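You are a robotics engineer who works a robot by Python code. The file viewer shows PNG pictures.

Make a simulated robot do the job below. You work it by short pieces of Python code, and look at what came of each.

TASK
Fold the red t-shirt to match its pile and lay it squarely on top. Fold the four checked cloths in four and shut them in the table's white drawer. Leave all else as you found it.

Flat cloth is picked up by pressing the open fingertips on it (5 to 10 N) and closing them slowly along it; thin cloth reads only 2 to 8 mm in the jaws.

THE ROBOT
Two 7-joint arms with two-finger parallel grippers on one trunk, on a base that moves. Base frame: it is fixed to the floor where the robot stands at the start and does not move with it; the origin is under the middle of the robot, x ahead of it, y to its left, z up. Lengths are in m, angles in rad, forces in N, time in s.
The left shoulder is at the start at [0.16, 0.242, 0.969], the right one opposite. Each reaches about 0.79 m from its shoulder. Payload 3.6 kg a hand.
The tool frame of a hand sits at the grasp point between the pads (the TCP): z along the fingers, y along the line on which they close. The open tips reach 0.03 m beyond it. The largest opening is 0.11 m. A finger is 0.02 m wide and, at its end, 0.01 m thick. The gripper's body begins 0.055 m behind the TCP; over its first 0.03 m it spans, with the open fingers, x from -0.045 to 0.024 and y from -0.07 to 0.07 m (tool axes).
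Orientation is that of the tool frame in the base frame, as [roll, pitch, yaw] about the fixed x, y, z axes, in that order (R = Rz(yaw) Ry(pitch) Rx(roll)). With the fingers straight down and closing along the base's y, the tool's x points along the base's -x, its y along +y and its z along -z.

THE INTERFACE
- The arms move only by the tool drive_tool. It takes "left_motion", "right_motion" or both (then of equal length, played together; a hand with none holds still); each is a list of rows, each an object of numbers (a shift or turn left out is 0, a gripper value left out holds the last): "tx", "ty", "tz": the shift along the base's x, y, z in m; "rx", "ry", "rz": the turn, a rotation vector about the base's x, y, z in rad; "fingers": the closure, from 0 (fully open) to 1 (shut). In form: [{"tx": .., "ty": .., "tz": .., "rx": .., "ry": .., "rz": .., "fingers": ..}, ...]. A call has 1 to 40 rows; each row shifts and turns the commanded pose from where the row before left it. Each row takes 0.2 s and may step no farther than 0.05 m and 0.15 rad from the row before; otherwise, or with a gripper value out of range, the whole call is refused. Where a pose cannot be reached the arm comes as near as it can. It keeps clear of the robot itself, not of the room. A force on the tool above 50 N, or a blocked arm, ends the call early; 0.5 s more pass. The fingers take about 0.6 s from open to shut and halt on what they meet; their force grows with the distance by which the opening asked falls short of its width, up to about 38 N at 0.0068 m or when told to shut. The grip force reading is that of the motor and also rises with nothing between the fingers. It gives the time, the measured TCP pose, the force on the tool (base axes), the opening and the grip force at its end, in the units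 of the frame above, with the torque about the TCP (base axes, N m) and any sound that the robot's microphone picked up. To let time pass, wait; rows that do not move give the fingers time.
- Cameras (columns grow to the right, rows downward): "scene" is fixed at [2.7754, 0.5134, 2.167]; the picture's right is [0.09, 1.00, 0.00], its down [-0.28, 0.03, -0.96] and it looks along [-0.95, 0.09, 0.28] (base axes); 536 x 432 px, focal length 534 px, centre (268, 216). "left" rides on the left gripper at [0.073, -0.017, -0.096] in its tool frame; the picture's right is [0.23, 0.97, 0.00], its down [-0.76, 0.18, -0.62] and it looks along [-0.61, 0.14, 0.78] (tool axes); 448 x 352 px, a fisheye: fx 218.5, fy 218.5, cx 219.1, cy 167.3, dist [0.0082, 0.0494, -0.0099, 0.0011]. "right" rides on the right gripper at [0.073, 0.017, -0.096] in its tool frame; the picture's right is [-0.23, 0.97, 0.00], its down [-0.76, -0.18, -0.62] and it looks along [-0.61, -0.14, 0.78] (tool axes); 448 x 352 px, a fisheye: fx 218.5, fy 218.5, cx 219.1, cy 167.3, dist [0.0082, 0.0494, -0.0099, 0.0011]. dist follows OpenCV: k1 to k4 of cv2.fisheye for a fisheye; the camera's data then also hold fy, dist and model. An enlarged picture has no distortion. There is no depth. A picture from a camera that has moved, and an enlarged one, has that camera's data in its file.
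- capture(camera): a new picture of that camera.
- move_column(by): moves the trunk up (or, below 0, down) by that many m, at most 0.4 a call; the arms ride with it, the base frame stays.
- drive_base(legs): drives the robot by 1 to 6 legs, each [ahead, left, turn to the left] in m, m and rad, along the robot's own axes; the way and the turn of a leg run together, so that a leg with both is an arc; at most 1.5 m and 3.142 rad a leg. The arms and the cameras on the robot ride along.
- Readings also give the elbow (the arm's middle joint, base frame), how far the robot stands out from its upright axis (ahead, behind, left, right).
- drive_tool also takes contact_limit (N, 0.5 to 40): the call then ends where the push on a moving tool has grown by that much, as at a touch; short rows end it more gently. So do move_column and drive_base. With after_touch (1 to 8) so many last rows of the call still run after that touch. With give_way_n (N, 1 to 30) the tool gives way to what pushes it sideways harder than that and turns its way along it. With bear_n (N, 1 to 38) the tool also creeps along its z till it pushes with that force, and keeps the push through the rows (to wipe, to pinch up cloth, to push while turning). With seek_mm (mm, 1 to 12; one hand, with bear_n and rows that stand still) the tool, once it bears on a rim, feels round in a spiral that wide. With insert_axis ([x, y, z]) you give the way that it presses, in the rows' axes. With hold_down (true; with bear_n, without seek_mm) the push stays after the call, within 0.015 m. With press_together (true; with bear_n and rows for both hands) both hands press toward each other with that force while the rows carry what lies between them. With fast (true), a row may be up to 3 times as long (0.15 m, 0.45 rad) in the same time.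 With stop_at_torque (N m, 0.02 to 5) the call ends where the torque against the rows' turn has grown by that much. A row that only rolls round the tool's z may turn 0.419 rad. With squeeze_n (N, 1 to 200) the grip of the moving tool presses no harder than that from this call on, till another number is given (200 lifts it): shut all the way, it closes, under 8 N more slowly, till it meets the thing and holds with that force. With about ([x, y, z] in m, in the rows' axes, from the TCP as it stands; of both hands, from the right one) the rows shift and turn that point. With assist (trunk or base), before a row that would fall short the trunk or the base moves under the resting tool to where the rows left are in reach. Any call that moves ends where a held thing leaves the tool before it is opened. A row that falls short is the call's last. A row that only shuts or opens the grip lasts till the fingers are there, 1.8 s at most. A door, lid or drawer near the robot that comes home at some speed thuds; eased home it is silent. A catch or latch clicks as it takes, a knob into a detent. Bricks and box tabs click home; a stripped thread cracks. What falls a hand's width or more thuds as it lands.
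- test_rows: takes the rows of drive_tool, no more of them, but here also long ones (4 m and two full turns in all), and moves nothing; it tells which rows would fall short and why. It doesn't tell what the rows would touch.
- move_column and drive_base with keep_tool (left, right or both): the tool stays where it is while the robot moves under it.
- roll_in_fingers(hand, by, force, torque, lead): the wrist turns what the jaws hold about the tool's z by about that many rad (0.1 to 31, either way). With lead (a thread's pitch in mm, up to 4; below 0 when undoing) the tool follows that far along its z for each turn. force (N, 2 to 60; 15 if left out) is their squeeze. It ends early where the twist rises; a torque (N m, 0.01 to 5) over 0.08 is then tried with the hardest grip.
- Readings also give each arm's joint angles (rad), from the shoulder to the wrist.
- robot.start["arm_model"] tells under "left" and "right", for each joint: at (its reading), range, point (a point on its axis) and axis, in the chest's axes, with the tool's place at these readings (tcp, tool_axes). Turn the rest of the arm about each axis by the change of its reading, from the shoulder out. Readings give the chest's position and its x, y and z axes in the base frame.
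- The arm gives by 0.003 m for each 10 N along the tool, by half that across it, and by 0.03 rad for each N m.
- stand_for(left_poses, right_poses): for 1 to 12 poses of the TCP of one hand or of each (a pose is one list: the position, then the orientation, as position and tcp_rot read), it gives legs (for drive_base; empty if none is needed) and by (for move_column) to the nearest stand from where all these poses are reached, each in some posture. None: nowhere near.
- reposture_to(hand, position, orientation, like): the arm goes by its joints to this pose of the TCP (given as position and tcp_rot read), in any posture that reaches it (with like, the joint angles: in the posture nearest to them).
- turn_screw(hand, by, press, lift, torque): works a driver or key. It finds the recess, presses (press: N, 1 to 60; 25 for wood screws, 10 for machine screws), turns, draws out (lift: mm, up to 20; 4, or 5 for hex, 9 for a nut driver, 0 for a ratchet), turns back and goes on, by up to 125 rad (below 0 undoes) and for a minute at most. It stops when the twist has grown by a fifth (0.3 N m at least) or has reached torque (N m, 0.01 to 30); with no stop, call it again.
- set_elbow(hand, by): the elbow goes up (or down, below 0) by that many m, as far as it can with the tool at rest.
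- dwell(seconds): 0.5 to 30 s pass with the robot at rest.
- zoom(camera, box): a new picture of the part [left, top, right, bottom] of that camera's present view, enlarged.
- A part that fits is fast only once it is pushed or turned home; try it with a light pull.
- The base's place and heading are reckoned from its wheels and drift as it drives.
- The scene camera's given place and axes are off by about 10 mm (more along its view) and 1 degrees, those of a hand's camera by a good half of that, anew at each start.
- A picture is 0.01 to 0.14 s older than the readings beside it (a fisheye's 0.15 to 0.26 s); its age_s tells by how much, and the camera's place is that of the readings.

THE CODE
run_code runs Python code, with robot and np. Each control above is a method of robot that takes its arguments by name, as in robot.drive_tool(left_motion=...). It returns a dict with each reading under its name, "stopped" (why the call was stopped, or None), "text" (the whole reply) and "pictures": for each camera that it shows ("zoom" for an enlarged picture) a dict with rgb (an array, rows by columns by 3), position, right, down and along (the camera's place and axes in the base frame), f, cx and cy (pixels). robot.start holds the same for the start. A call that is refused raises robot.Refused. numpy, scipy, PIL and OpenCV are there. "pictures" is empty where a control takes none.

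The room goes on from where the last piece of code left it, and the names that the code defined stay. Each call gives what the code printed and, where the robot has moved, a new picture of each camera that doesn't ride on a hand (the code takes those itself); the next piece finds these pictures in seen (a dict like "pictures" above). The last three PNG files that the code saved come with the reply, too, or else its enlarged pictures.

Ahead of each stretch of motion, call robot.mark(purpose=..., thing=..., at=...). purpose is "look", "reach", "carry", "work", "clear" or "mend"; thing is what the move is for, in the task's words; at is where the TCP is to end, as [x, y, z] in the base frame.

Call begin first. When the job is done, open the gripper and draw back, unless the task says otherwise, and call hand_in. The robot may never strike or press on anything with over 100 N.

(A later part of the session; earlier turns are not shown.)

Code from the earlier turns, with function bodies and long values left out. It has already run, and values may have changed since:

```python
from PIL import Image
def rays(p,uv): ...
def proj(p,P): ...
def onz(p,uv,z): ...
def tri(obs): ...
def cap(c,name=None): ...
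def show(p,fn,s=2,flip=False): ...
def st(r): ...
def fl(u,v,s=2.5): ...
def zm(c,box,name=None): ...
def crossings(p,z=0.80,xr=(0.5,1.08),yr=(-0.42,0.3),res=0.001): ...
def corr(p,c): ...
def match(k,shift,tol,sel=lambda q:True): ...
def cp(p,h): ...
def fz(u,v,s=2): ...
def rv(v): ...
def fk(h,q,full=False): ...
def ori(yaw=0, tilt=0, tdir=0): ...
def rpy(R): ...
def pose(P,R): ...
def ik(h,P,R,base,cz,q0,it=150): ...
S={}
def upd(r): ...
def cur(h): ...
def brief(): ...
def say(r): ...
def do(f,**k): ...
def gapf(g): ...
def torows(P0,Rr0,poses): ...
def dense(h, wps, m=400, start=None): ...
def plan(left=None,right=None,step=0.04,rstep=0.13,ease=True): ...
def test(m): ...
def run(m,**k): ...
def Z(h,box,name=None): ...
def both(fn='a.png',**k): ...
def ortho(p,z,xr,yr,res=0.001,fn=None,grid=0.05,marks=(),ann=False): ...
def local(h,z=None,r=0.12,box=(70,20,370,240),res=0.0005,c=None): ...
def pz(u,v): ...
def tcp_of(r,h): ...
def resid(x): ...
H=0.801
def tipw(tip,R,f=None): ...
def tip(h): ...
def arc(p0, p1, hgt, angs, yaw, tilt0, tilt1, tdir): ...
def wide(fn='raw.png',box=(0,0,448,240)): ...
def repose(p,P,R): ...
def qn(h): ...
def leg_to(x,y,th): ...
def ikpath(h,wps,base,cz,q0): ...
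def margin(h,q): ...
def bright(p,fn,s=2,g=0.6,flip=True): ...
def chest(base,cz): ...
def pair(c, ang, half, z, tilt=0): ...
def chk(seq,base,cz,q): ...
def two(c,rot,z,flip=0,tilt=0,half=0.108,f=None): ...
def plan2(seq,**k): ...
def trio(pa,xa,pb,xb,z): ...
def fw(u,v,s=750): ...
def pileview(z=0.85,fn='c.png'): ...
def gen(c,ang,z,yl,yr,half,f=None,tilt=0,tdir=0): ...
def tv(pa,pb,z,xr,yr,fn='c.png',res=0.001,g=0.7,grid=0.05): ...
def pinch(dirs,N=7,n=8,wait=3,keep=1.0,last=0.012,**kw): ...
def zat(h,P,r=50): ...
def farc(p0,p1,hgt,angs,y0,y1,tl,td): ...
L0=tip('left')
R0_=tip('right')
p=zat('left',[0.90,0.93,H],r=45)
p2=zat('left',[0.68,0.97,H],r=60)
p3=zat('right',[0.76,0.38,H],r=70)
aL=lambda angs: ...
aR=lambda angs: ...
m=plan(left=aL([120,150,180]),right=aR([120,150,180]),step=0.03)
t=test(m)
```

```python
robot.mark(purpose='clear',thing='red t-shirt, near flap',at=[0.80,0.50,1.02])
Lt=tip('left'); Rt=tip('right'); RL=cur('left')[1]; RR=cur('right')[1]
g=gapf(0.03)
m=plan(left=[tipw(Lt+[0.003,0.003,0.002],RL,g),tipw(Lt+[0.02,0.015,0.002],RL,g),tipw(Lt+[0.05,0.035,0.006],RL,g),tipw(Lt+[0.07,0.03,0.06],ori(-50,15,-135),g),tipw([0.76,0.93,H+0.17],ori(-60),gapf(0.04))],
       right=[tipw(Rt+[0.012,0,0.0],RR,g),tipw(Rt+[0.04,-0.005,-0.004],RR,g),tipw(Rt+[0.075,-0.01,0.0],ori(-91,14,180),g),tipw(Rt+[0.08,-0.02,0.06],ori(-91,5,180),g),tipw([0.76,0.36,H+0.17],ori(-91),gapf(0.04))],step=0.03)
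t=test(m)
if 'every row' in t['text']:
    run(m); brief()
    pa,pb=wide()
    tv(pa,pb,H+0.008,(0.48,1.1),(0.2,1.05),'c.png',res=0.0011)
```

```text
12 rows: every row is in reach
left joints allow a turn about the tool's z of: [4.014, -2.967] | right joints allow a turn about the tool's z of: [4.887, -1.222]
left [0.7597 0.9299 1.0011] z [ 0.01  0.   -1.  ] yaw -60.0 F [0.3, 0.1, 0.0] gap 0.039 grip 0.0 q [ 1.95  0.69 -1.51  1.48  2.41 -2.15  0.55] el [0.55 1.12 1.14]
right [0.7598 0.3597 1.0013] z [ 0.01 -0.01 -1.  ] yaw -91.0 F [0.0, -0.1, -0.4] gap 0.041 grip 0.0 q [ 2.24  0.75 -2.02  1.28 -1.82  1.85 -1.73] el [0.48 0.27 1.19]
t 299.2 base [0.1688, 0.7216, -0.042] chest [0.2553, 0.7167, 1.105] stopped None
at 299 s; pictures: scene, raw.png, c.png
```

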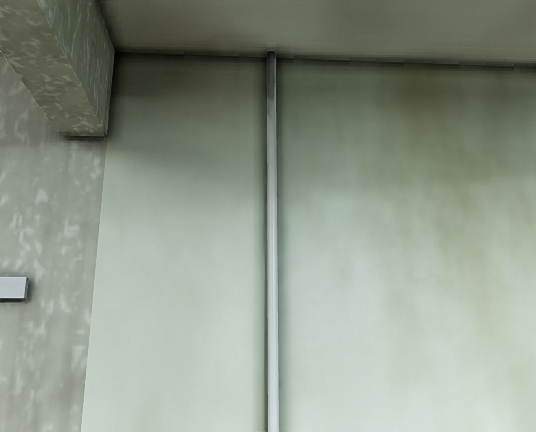

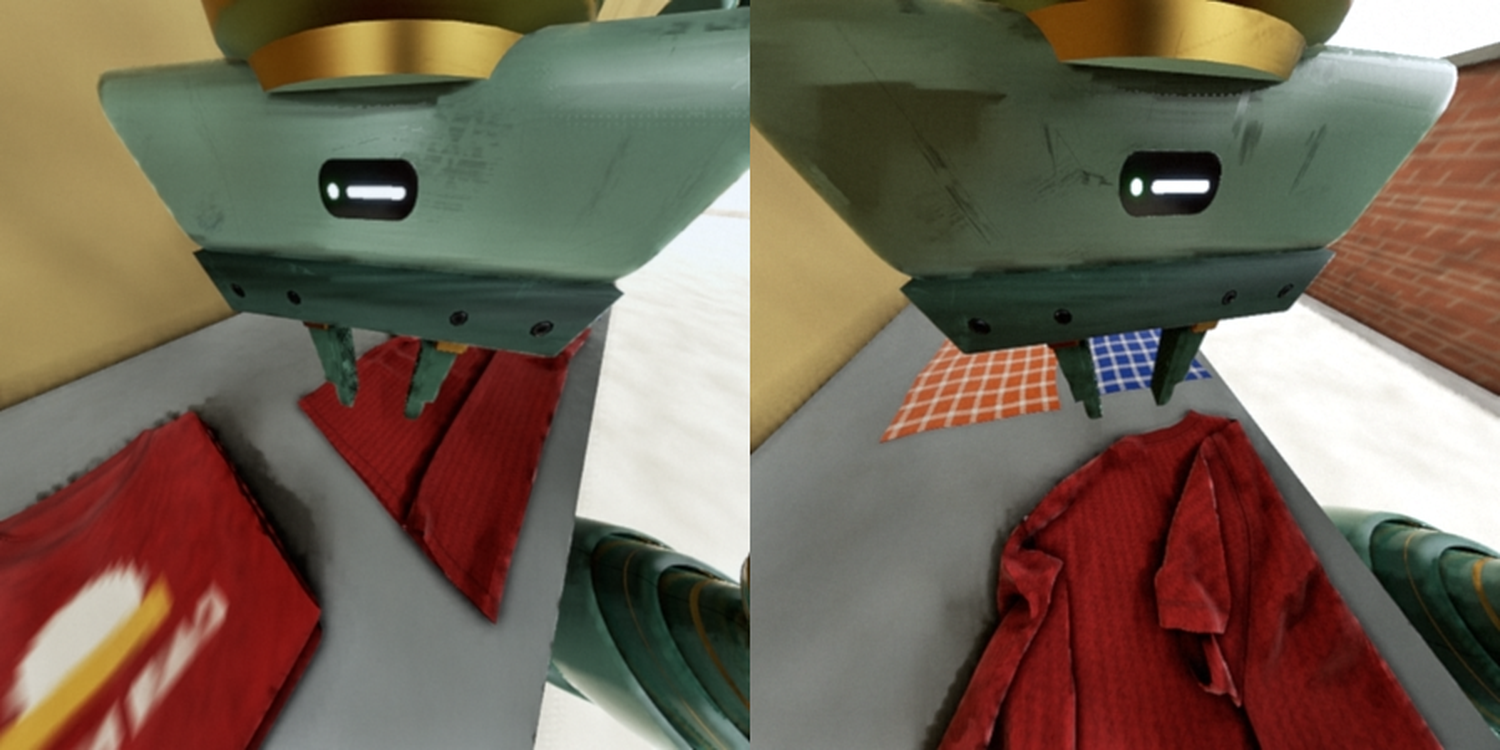

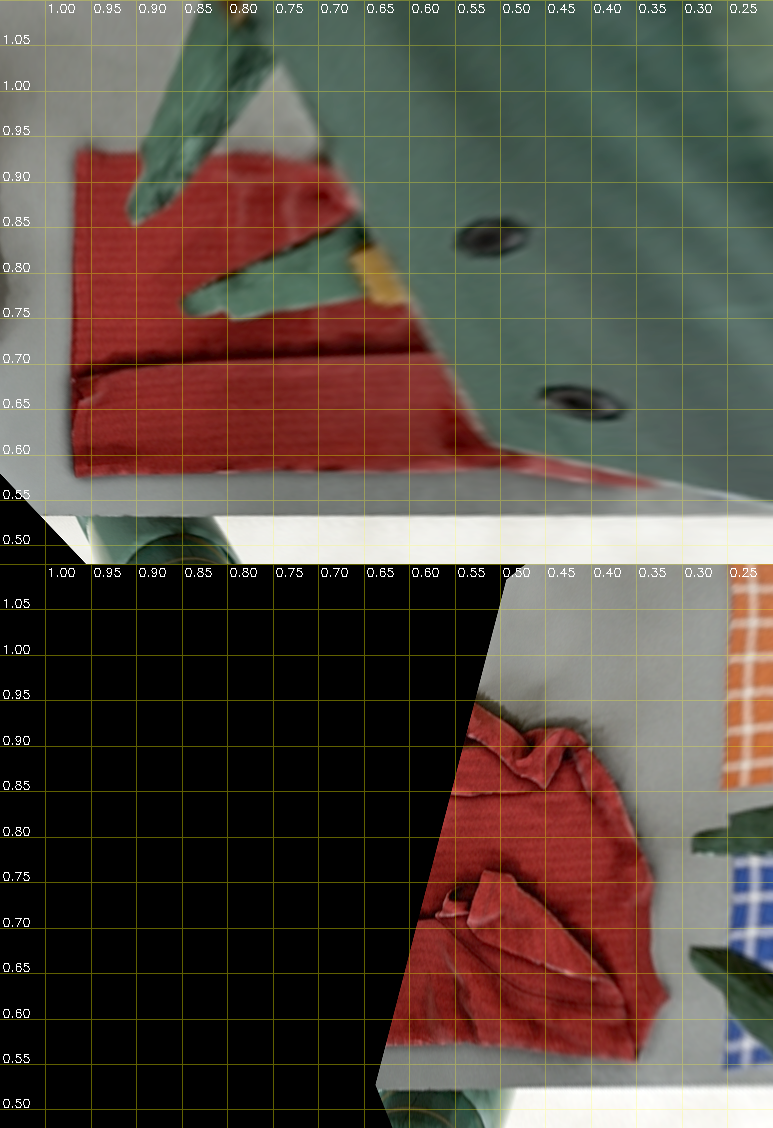

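```python
pr=Z('right',(84,0,364,130)); 
a=ortho(pr,H+0.008,(0.52,1.0),(0.28,0.66),0.0005,None,0.02,ann=True); Image.fromarray((255*(a/255.)**0.65).astype(np.uint8)).save('a.png')
p=zat('right',[0.89,0.49,H+0.01],r=50); bright(p,'b.png',s=2,g=0.65)
p=zat('left',[0.92,0.95,H+0.005],r=35); bright(p,'c.png',s=2,g=0.65)
```

```text
at 299 s; pictures: a.png, b.png, c.png
```

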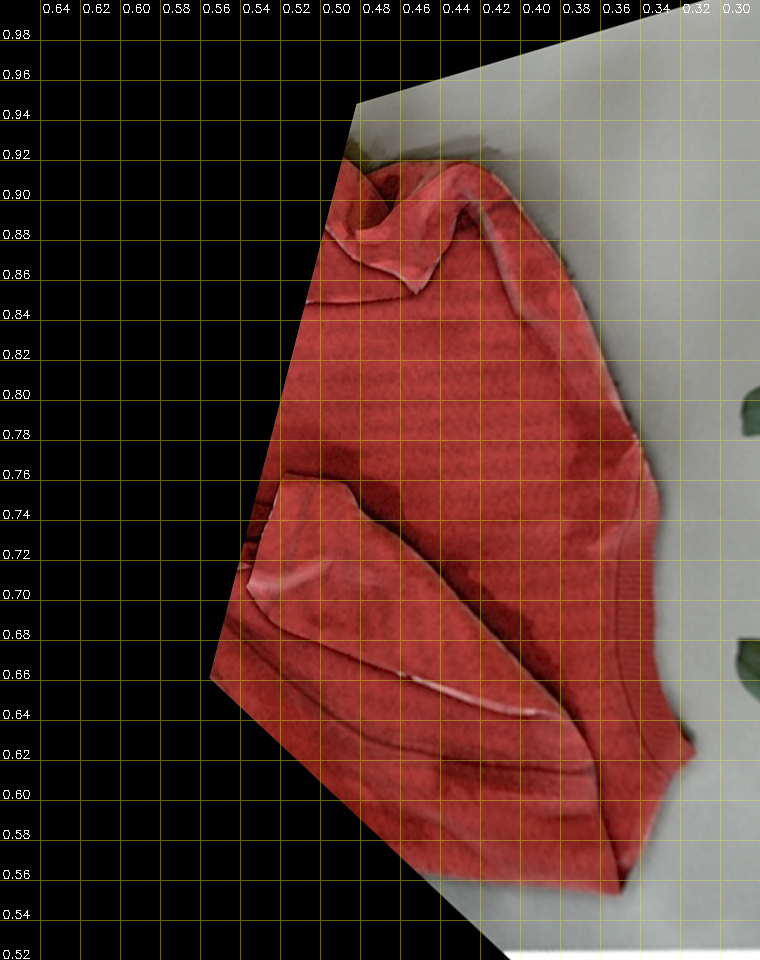

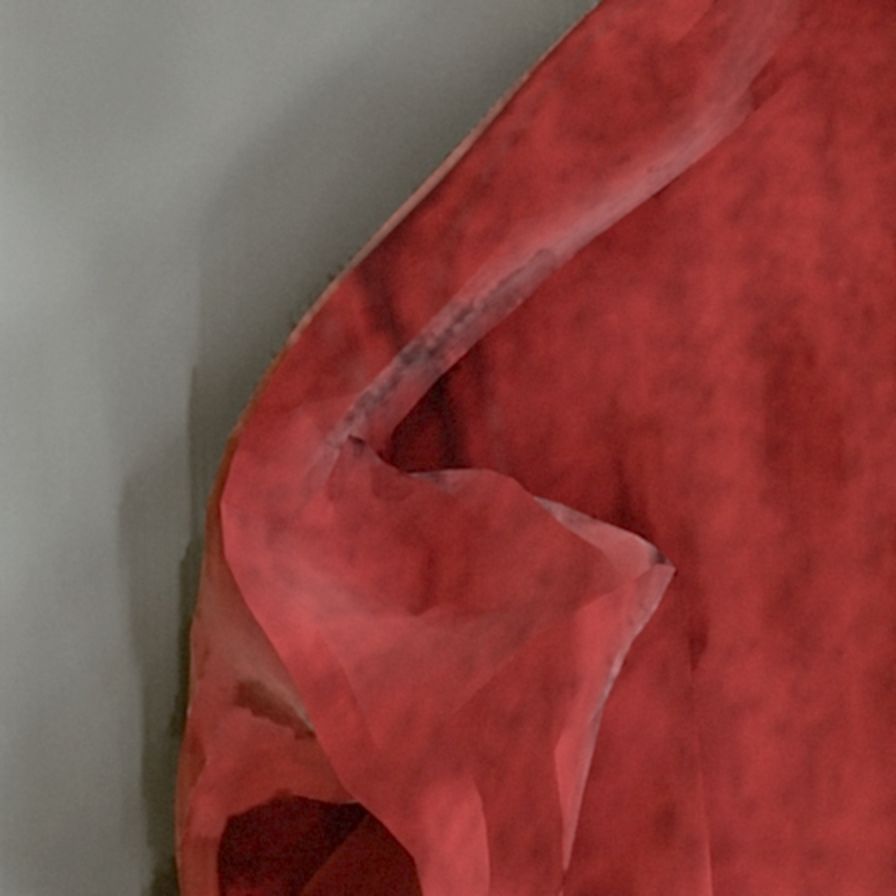

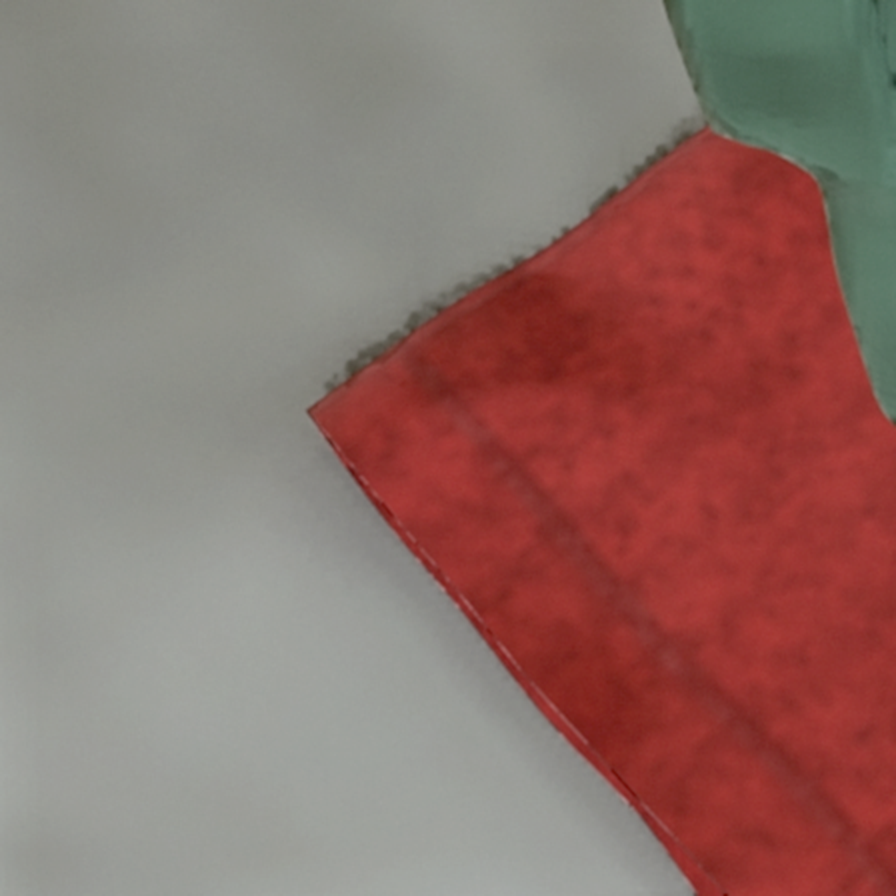

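```python
robot.mark(purpose='reach',thing='red t-shirt, far sleeve and far hem corner',at=[0.92,0.47,0.85])
do('drive_base',legs=[leg_to(0.32,0.73,-0.042)])
m=plan(left=[tipw([0.91,0.935,H+0.10],ori(-135),gapf(0.04))],right=[tipw([0.90,0.45,H+0.13],ori(-91),gapf(0.04))])
t=test(m)
if 'every row' in t['text']:
    run(m); brief()
    pa,pb=wide()
    a=ortho(pb,H+0.01,(0.72,1.06),(0.33,0.68),0.0005,None,0.02,ann=True); b=ortho(pa,H+0.005,(0.72,1.06),(0.65,1.02),0.0005,None,0.02,ann=True)
    Image.fromarray((255*(np.hstack([b,a])/255.)**0.65).astype(np.uint8)).save('a.png')
```

```text
12 rows: every row is in reach
left joints allow a turn about the tool's z of: [2.618, -4.363] | right joints allow a turn about the tool's z of: [4.887, -1.571]
left [0.9084 0.9354 0.9314] z [-0. -0. -1.] yaw -135.0 F [0.3, 0.0, 0.3] gap 0.039 grip 0.0 q [ 1.61  0.66 -1.21  1.5   2.22 -2.26 -0.7 ] el [0.7  1.13 1.06]
right [0.8988 0.4495 0.9616] z [ 0. -0. -1.] yaw -91.0 F [0.9, -0.3, -0.4] gap 0.041 grip 0.0 q [ 2.14  0.68 -1.95  1.44 -1.83  1.75 -1.44] el [0.65 0.3  1.18]
t 304.7 base [0.3209, 0.7267, -0.043] chest [0.4022, 0.725, 1.1051] stopped None
at 305 s; pictures: scene, raw.png, a.png
```

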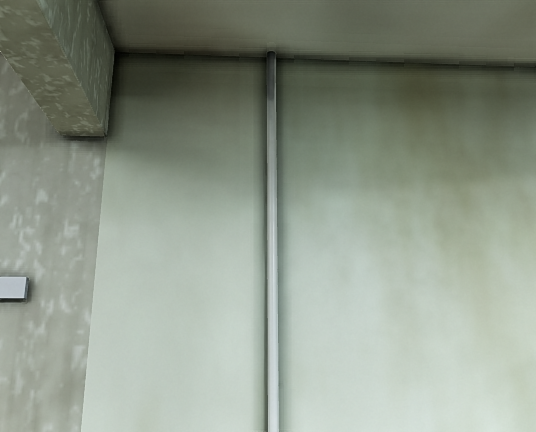

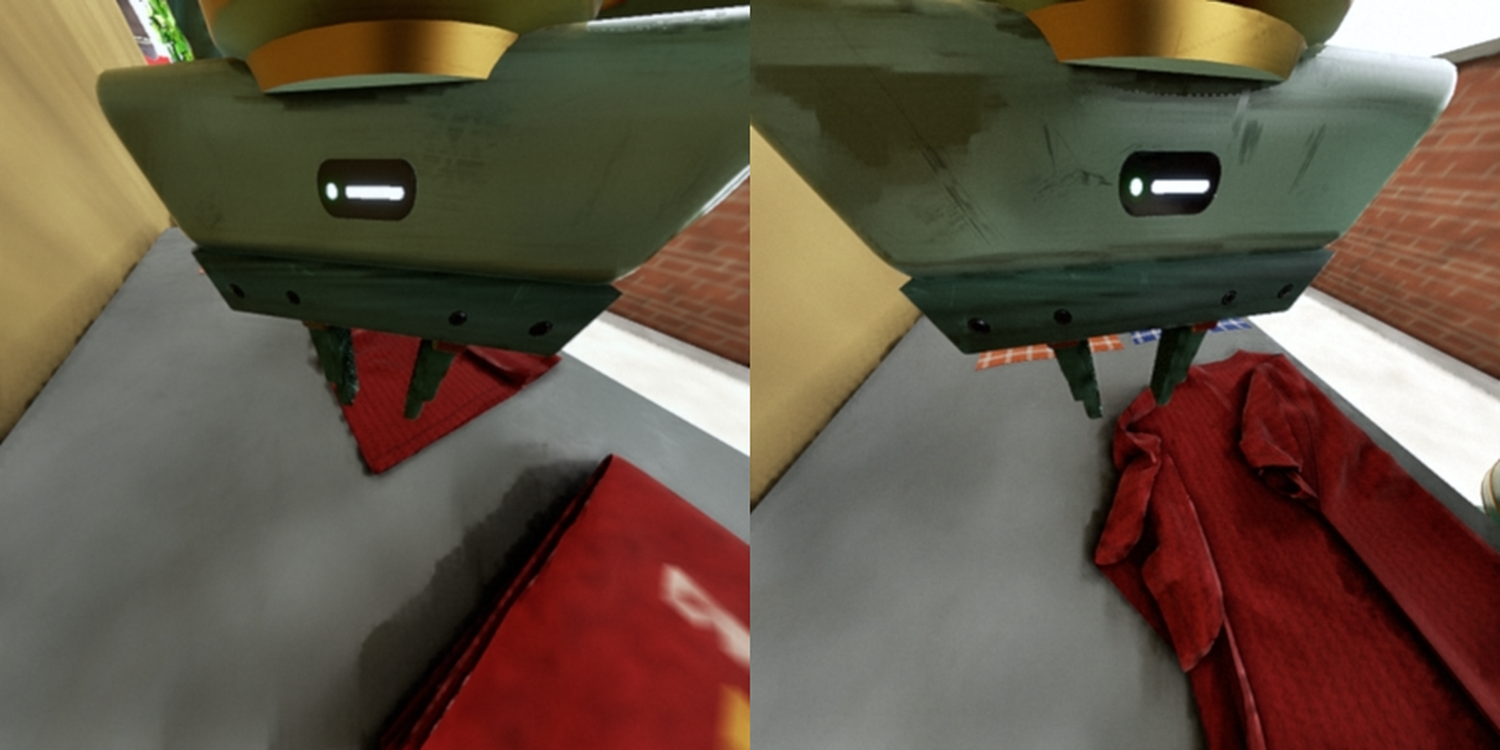

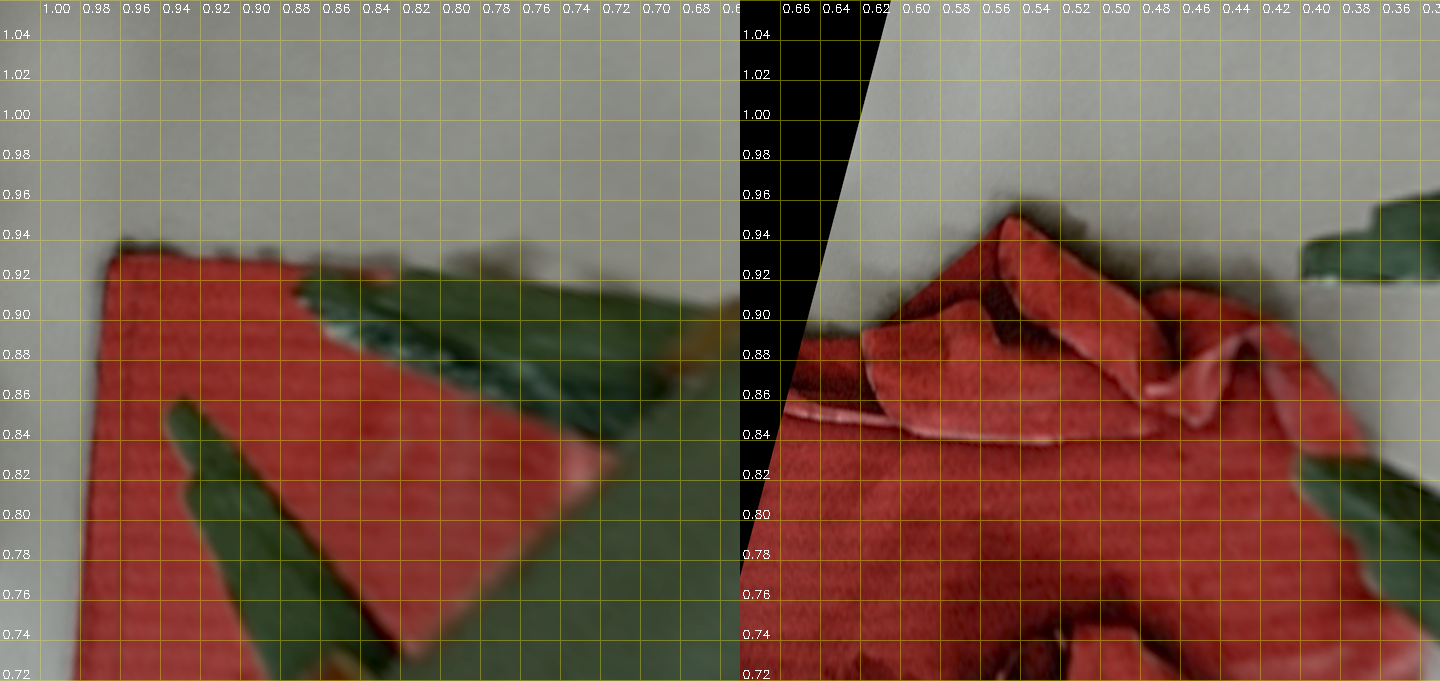

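```python
p=zat('right',[0.895,0.535,H+0.012],r=70); bright(p,'b.png',s=2.4,g=0.6)
print(p['position'])
p5=Z('right',(120,0,330,100)); bright(p5,'c.png',s=2.4,g=0.6)
```

```text
[0.92064035 0.5175458  1.05419857]
at 305 s; pictures: b.png, c.png
```

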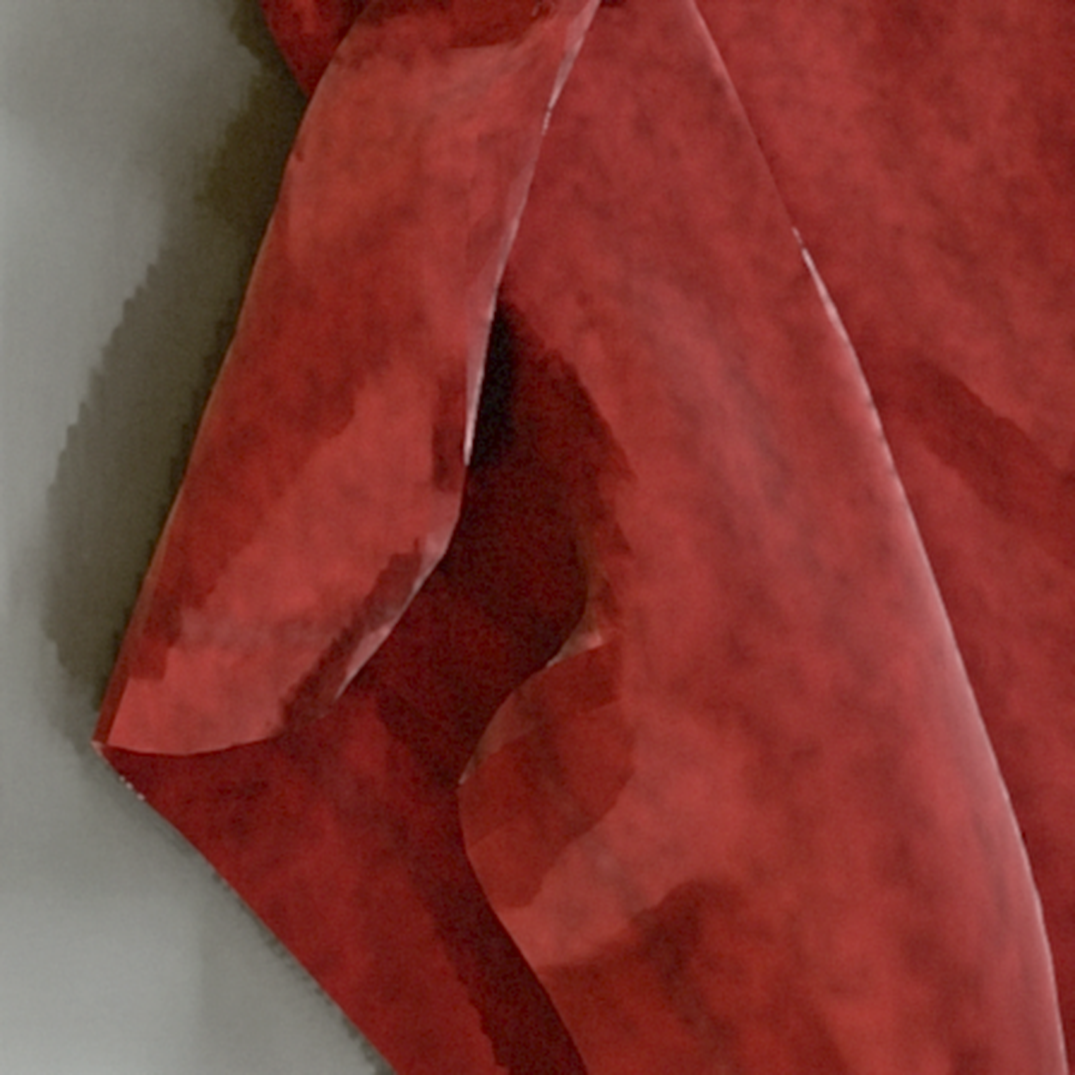

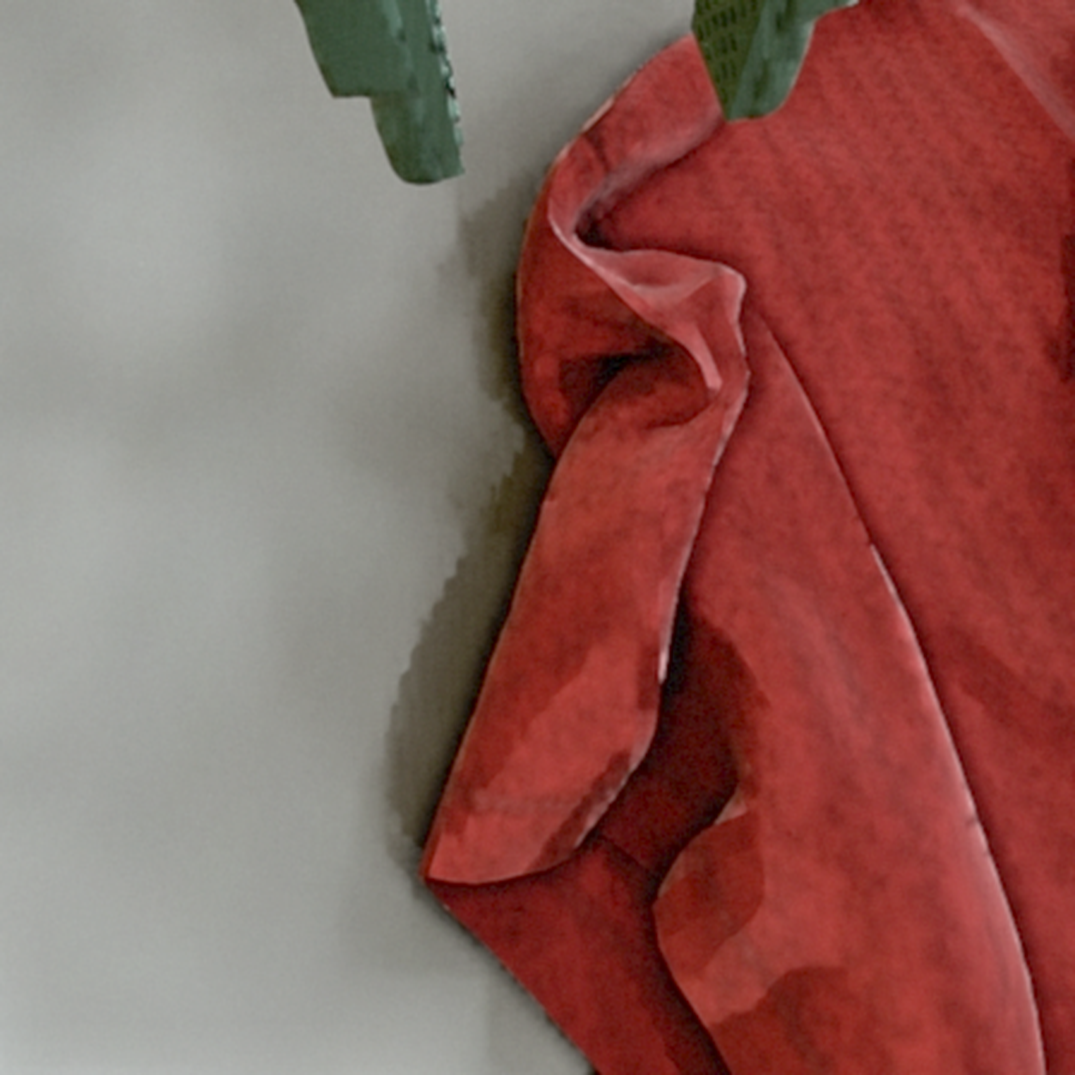

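```python
m=plan(left=[tipw([0.905,0.937,H+0.035],ori(-45),gapf(0.04))],right=[tipw([0.925,0.53,H+0.07],ori(-91),gapf(0.036)),tipw([0.928,0.543,H+0.04],ori(-91),gapf(0.036))])
t=test(m)
if 'every row' in t['text']:
    run(m); brief()
    both('a.png',z=H+0.004,r=0.1)
```

```text
14 rows: every row is in reach
left joints allow a turn about the tool's z of: [4.014, -2.443] | right joints allow a turn about the tool's z of: [4.712, -1.745]
left [0.9046 0.936  0.8664] z [-0.01 -0.   -1.  ] yaw -44.9 F [0.3, 0.2, 0.1] gap 0.039 grip 0.1 q [ 1.63  0.7  -1.44  1.51  2.06 -1.93  0.69] el [0.69 1.13 1.06]
right [0.9277 0.5427 0.8707] z [ 0.  0. -1.] yaw -91.2 F [0.6, 0.2, -0.8] gap 0.035 grip 0.0 q [ 1.92  0.42 -1.9   1.25 -1.85  1.59 -1.26] el [0.7  0.37 1.12]
t 308.0 base [0.3209, 0.7267, -0.043] chest [0.4026, 0.725, 1.1042] stopped None
at 308 s; pictures: scene, a.png, raw.png
```

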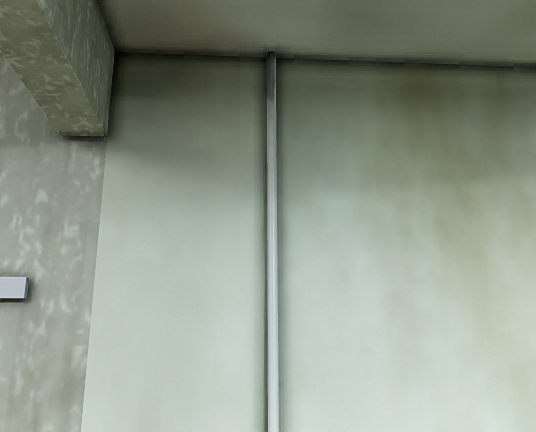

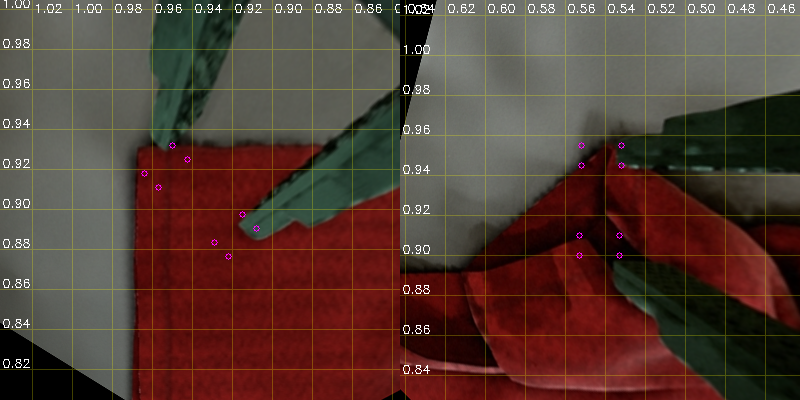

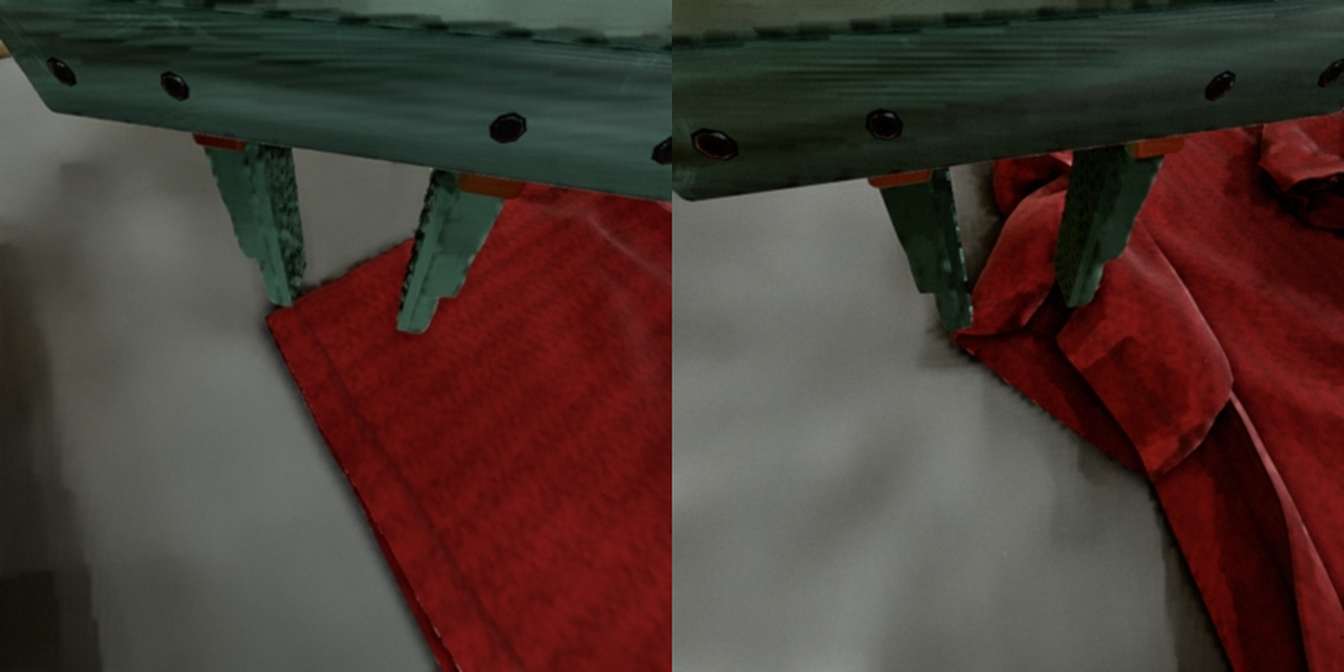

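```python
m=plan(left=[tipw([0.903,0.936,H+0.008],ori(-45),gapf(0.04))],right=[tipw([0.929,0.538,H+0.011],ori(-91),gapf(0.036))],step=0.02)
run(m)
pinch({'left':None,'right':None},N=6)
brief()
if min(S['left_finger_gap'],S['right_finger_gap'])>0.0015:
    robot.mark(purpose='work',thing='red t-shirt: pull the far side flat',at=[1.04,0.49,0.87])
    m=plan(left=[tipw([0.905,0.937,H+0.018],ori(-45)),tipw([0.915,0.939,H+0.024],ori(-45))],right=[tipw([0.945,0.53,H+0.035],ori(-91,3,0)),tipw([1.035,0.49,H+0.04],ori(-91,18,0))],step=0.025)
    t=test(m)
    if 'every row' in t['text']:
        run(m); brief()
        pa,pb=wide()
        tv(pa,pb,H+0.008,(0.5,1.15),(0.2,1.05),'c.png',res=0.0011)
```

```text
left joints allow a turn about the tool's z of: [3.84, -2.443] | right joints allow a turn about the tool's z of: [4.538, -1.745]
left joints allow a turn about the tool's z of: [3.84, -2.443] | right joints allow a turn about the tool's z of: [4.538, -1.745]
left [0.9025 0.9361 0.835 ] z [ 0.  0. -1.] yaw -45.0 F [-0.5, 0.4, 7.2] gap 0.0038 grip 11.8 q [ 1.56  0.69 -1.44  1.51  1.97 -1.85  0.65] el [0.69 1.13 1.04]
right [0.9282 0.5385 0.8382] z [-0.  0. -1.] yaw -90.9 F [-0.1, 0.5, 4.9] gap 0.0045 grip 12.4 q [ 1.85  0.41 -1.91  1.22 -1.86  1.53 -1.26] el [0.7  0.37 1.1 ]
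t 316.9 base [0.3209, 0.7267, -0.043] chest [0.4012, 0.725, 1.1046] stopped None
7 rows: every row is in reach
left joints allow a turn about the tool's z of: [3.84, -2.793] | right joints allow a turn about the tool's z of: [4.712, -1.571]
left [0.915  0.9389 0.852 ] z [ 0. -0. -1.] yaw -45.1 F [0.2, -0.2, 0.2] gap 0.0038 grip 12.1 q [ 1.6   0.68 -1.43  1.46  2.02 -1.89  0.63] el [0.69 1.13 1.05]
right [1.0269 0.4899 0.8661] z [ 0.31 -0.   -0.95] yaw -91.0 F [-0.2, 0.3, -0.2] gap 0.0043 grip 11.8 q [ 1.83  0.39 -1.84  0.97 -1.93  1.29 -1.34] el [0.71 0.38 1.1 ]
t 319.1 base [0.3209, 0.7267, -0.043] chest [0.4026, 0.725, 1.1042] stopped None
at 319 s; pictures: scene, raw.png, c.png
```

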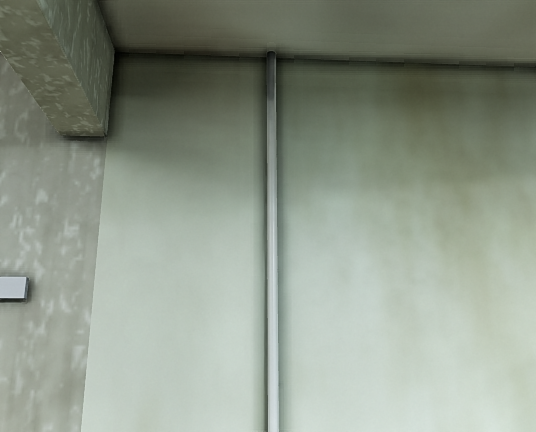

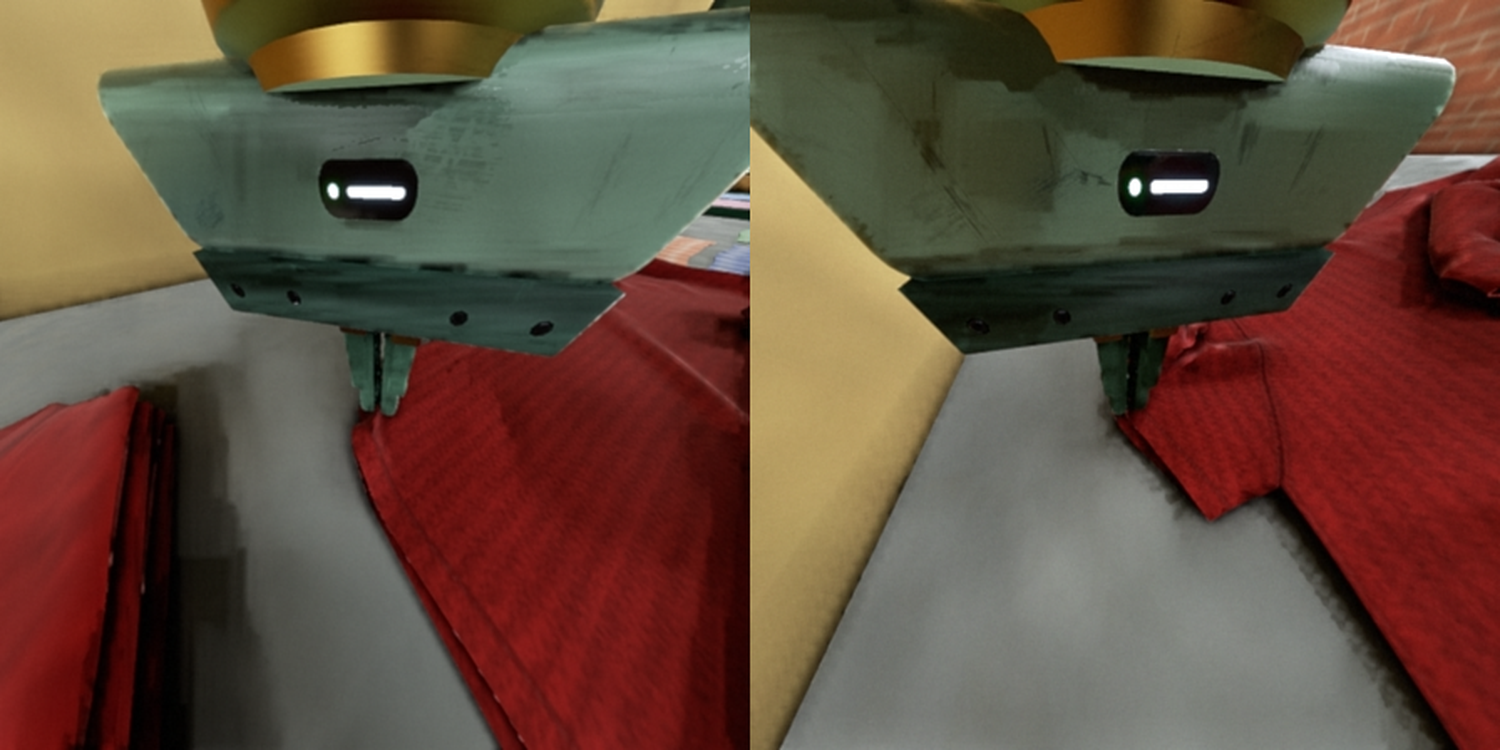

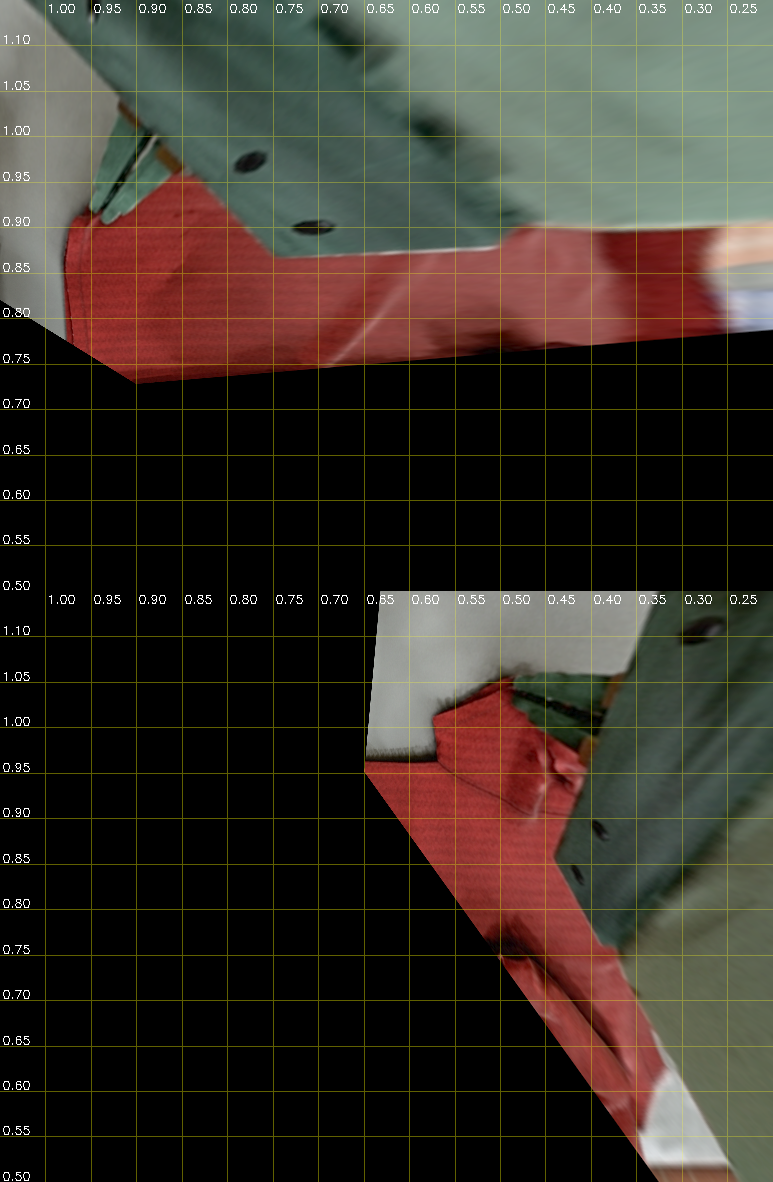

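```python
m=plan(left=[tipw([0.926,0.949,H+0.024],ori(-45))],right=[tipw([1.06,0.463,H+0.036],ori(-91,20,0))],step=0.02)
t=test(m)
if 'every row' in t['text']:
    run(m); brief()
    pa,pb=wide()
    tv(pa,pb,H+0.008,(0.5,1.15),(0.2,1.05),'c.png',res=0.0011)
```

```text
3 rows: every row is in reach
left joints allow a turn about the tool's z of: [3.84, -2.793] | right joints allow a turn about the tool's z of: [4.538, -1.396]
left [0.9258 0.948  0.8551] z [ 0. -0. -1.] yaw -45.1 F [0.7, -1.5, 0.1] gap 0.0038 grip 11.7 q [ 1.6   0.67 -1.42  1.4   2.02 -1.9   0.58] el [0.7  1.13 1.05]
right [1.049  0.4633 0.8656] z [ 0.34  0.   -0.94] yaw -91.2 F [-0.6, 1.6, -0.9] gap 0.0043 grip 11.7 q [ 1.8   0.36 -1.82  0.79 -1.89  1.26 -1.48] el [0.71 0.39 1.09]
t 320.3 base [0.3209, 0.7267, -0.043] chest [0.4026, 0.7249, 1.1042] stopped None
at 320 s; pictures: scene, raw.png, c.png
```

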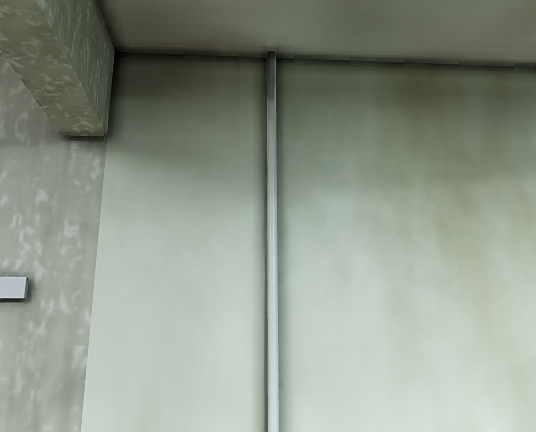

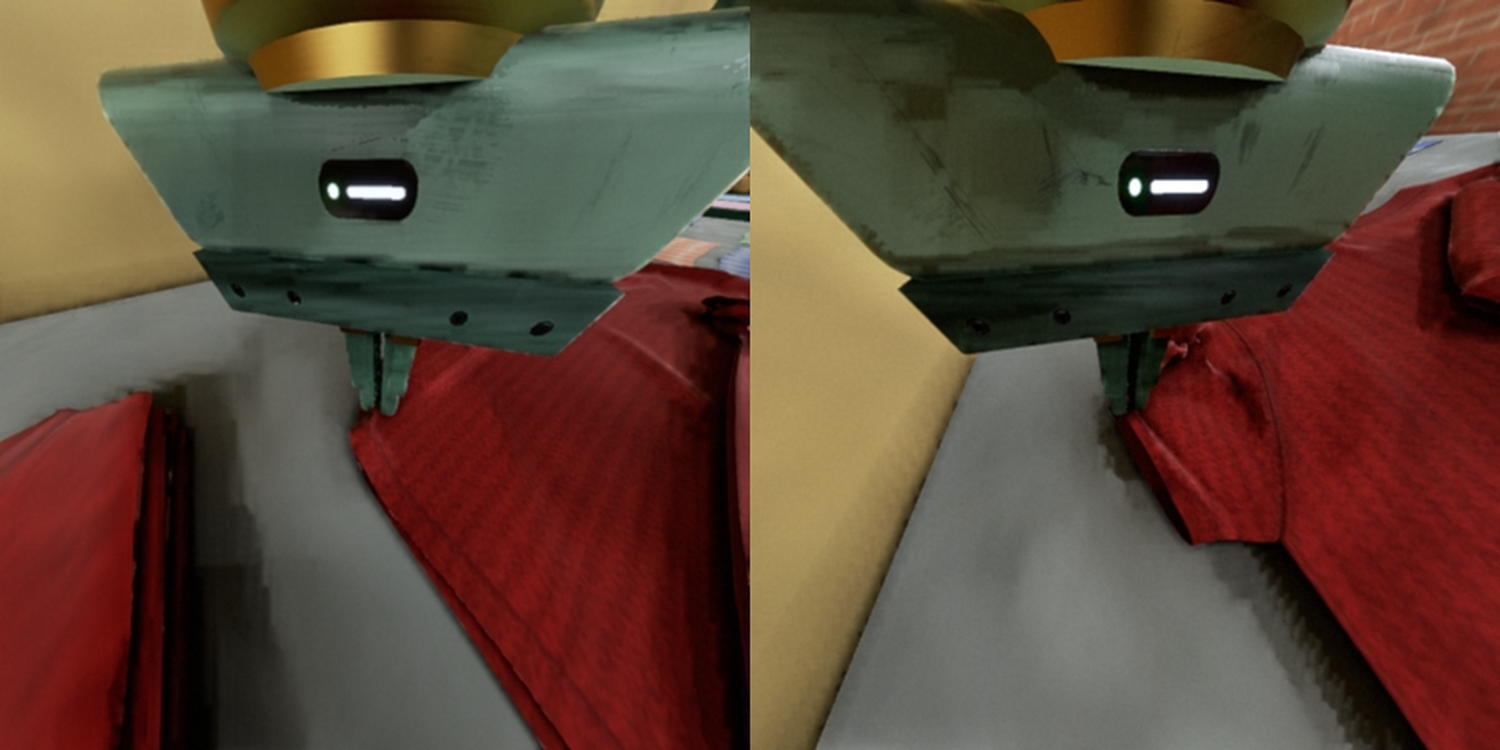

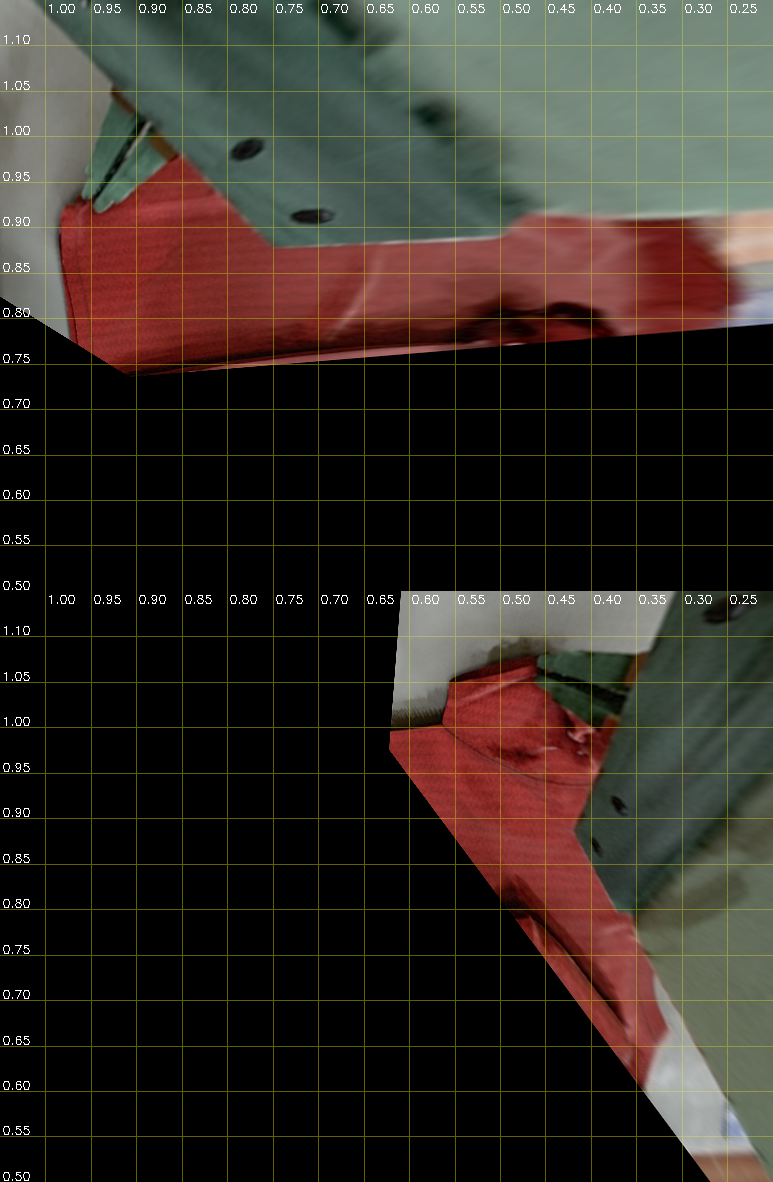

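```python
robot.mark(purpose='work',thing='red t-shirt: fold the far side in',at=[0.69,0.475,0.86])
L0=tip('left'); R0_=tip('right')
aL=lambda angs: farc(L0,[0.82,0.945,H+0.018],0.045,angs,-45,-135,(0,25),-45)
aR=lambda angs: farc(R0_+[0,0.008,0],[0.695,0.475,H+0.035],0.125,angs,-91,-91,(20,22),0)
m=plan(left=aL([30,60,90]),right=aR([30,60,90]),step=0.03)
t=test(m)
if 'every row' in t['text']:
    run(m)
    do('drive_base',legs=[leg_to(0.23,0.70,0.0)],keep_tool='both')
    brief()
    pa,pb=wide()
    tv(pa,pb,H+0.008,(0.5,1.1),(0.2,1.05),'c.png',res=0.0011)
```

```text
10 rows: every row is in reach
left joints allow a turn about the tool's z of: [3.316, -3.142] | right joints allow a turn about the tool's z of: [4.538, -2.094]
left [0.8691 0.9555 0.896 ] z [ 0.15 -0.15 -0.98] yaw -88.9 F [0.6, -0.6, 0.2] gap 0.0037 grip 11.8 q [ 1.55  0.66 -1.18  1.31  1.94 -1.84 -0.4 ] el [0.58 1.12 1.04]
right [0.8706 0.476  0.9889] z [ 0.36  0.   -0.93] yaw -90.5 F [-0.2, 0.1, -0.6] gap 0.0043 grip 11.7 q [ 2.14  0.69 -1.86  1.54 -2.02  1.5  -1.13] el [0.58 0.29 1.18]
t 325.5 base [0.2281, 0.6971, 0.015] chest [0.3137, 0.7014, 1.1041] stopped None
at 326 s; pictures: scene, raw.png, c.png
```

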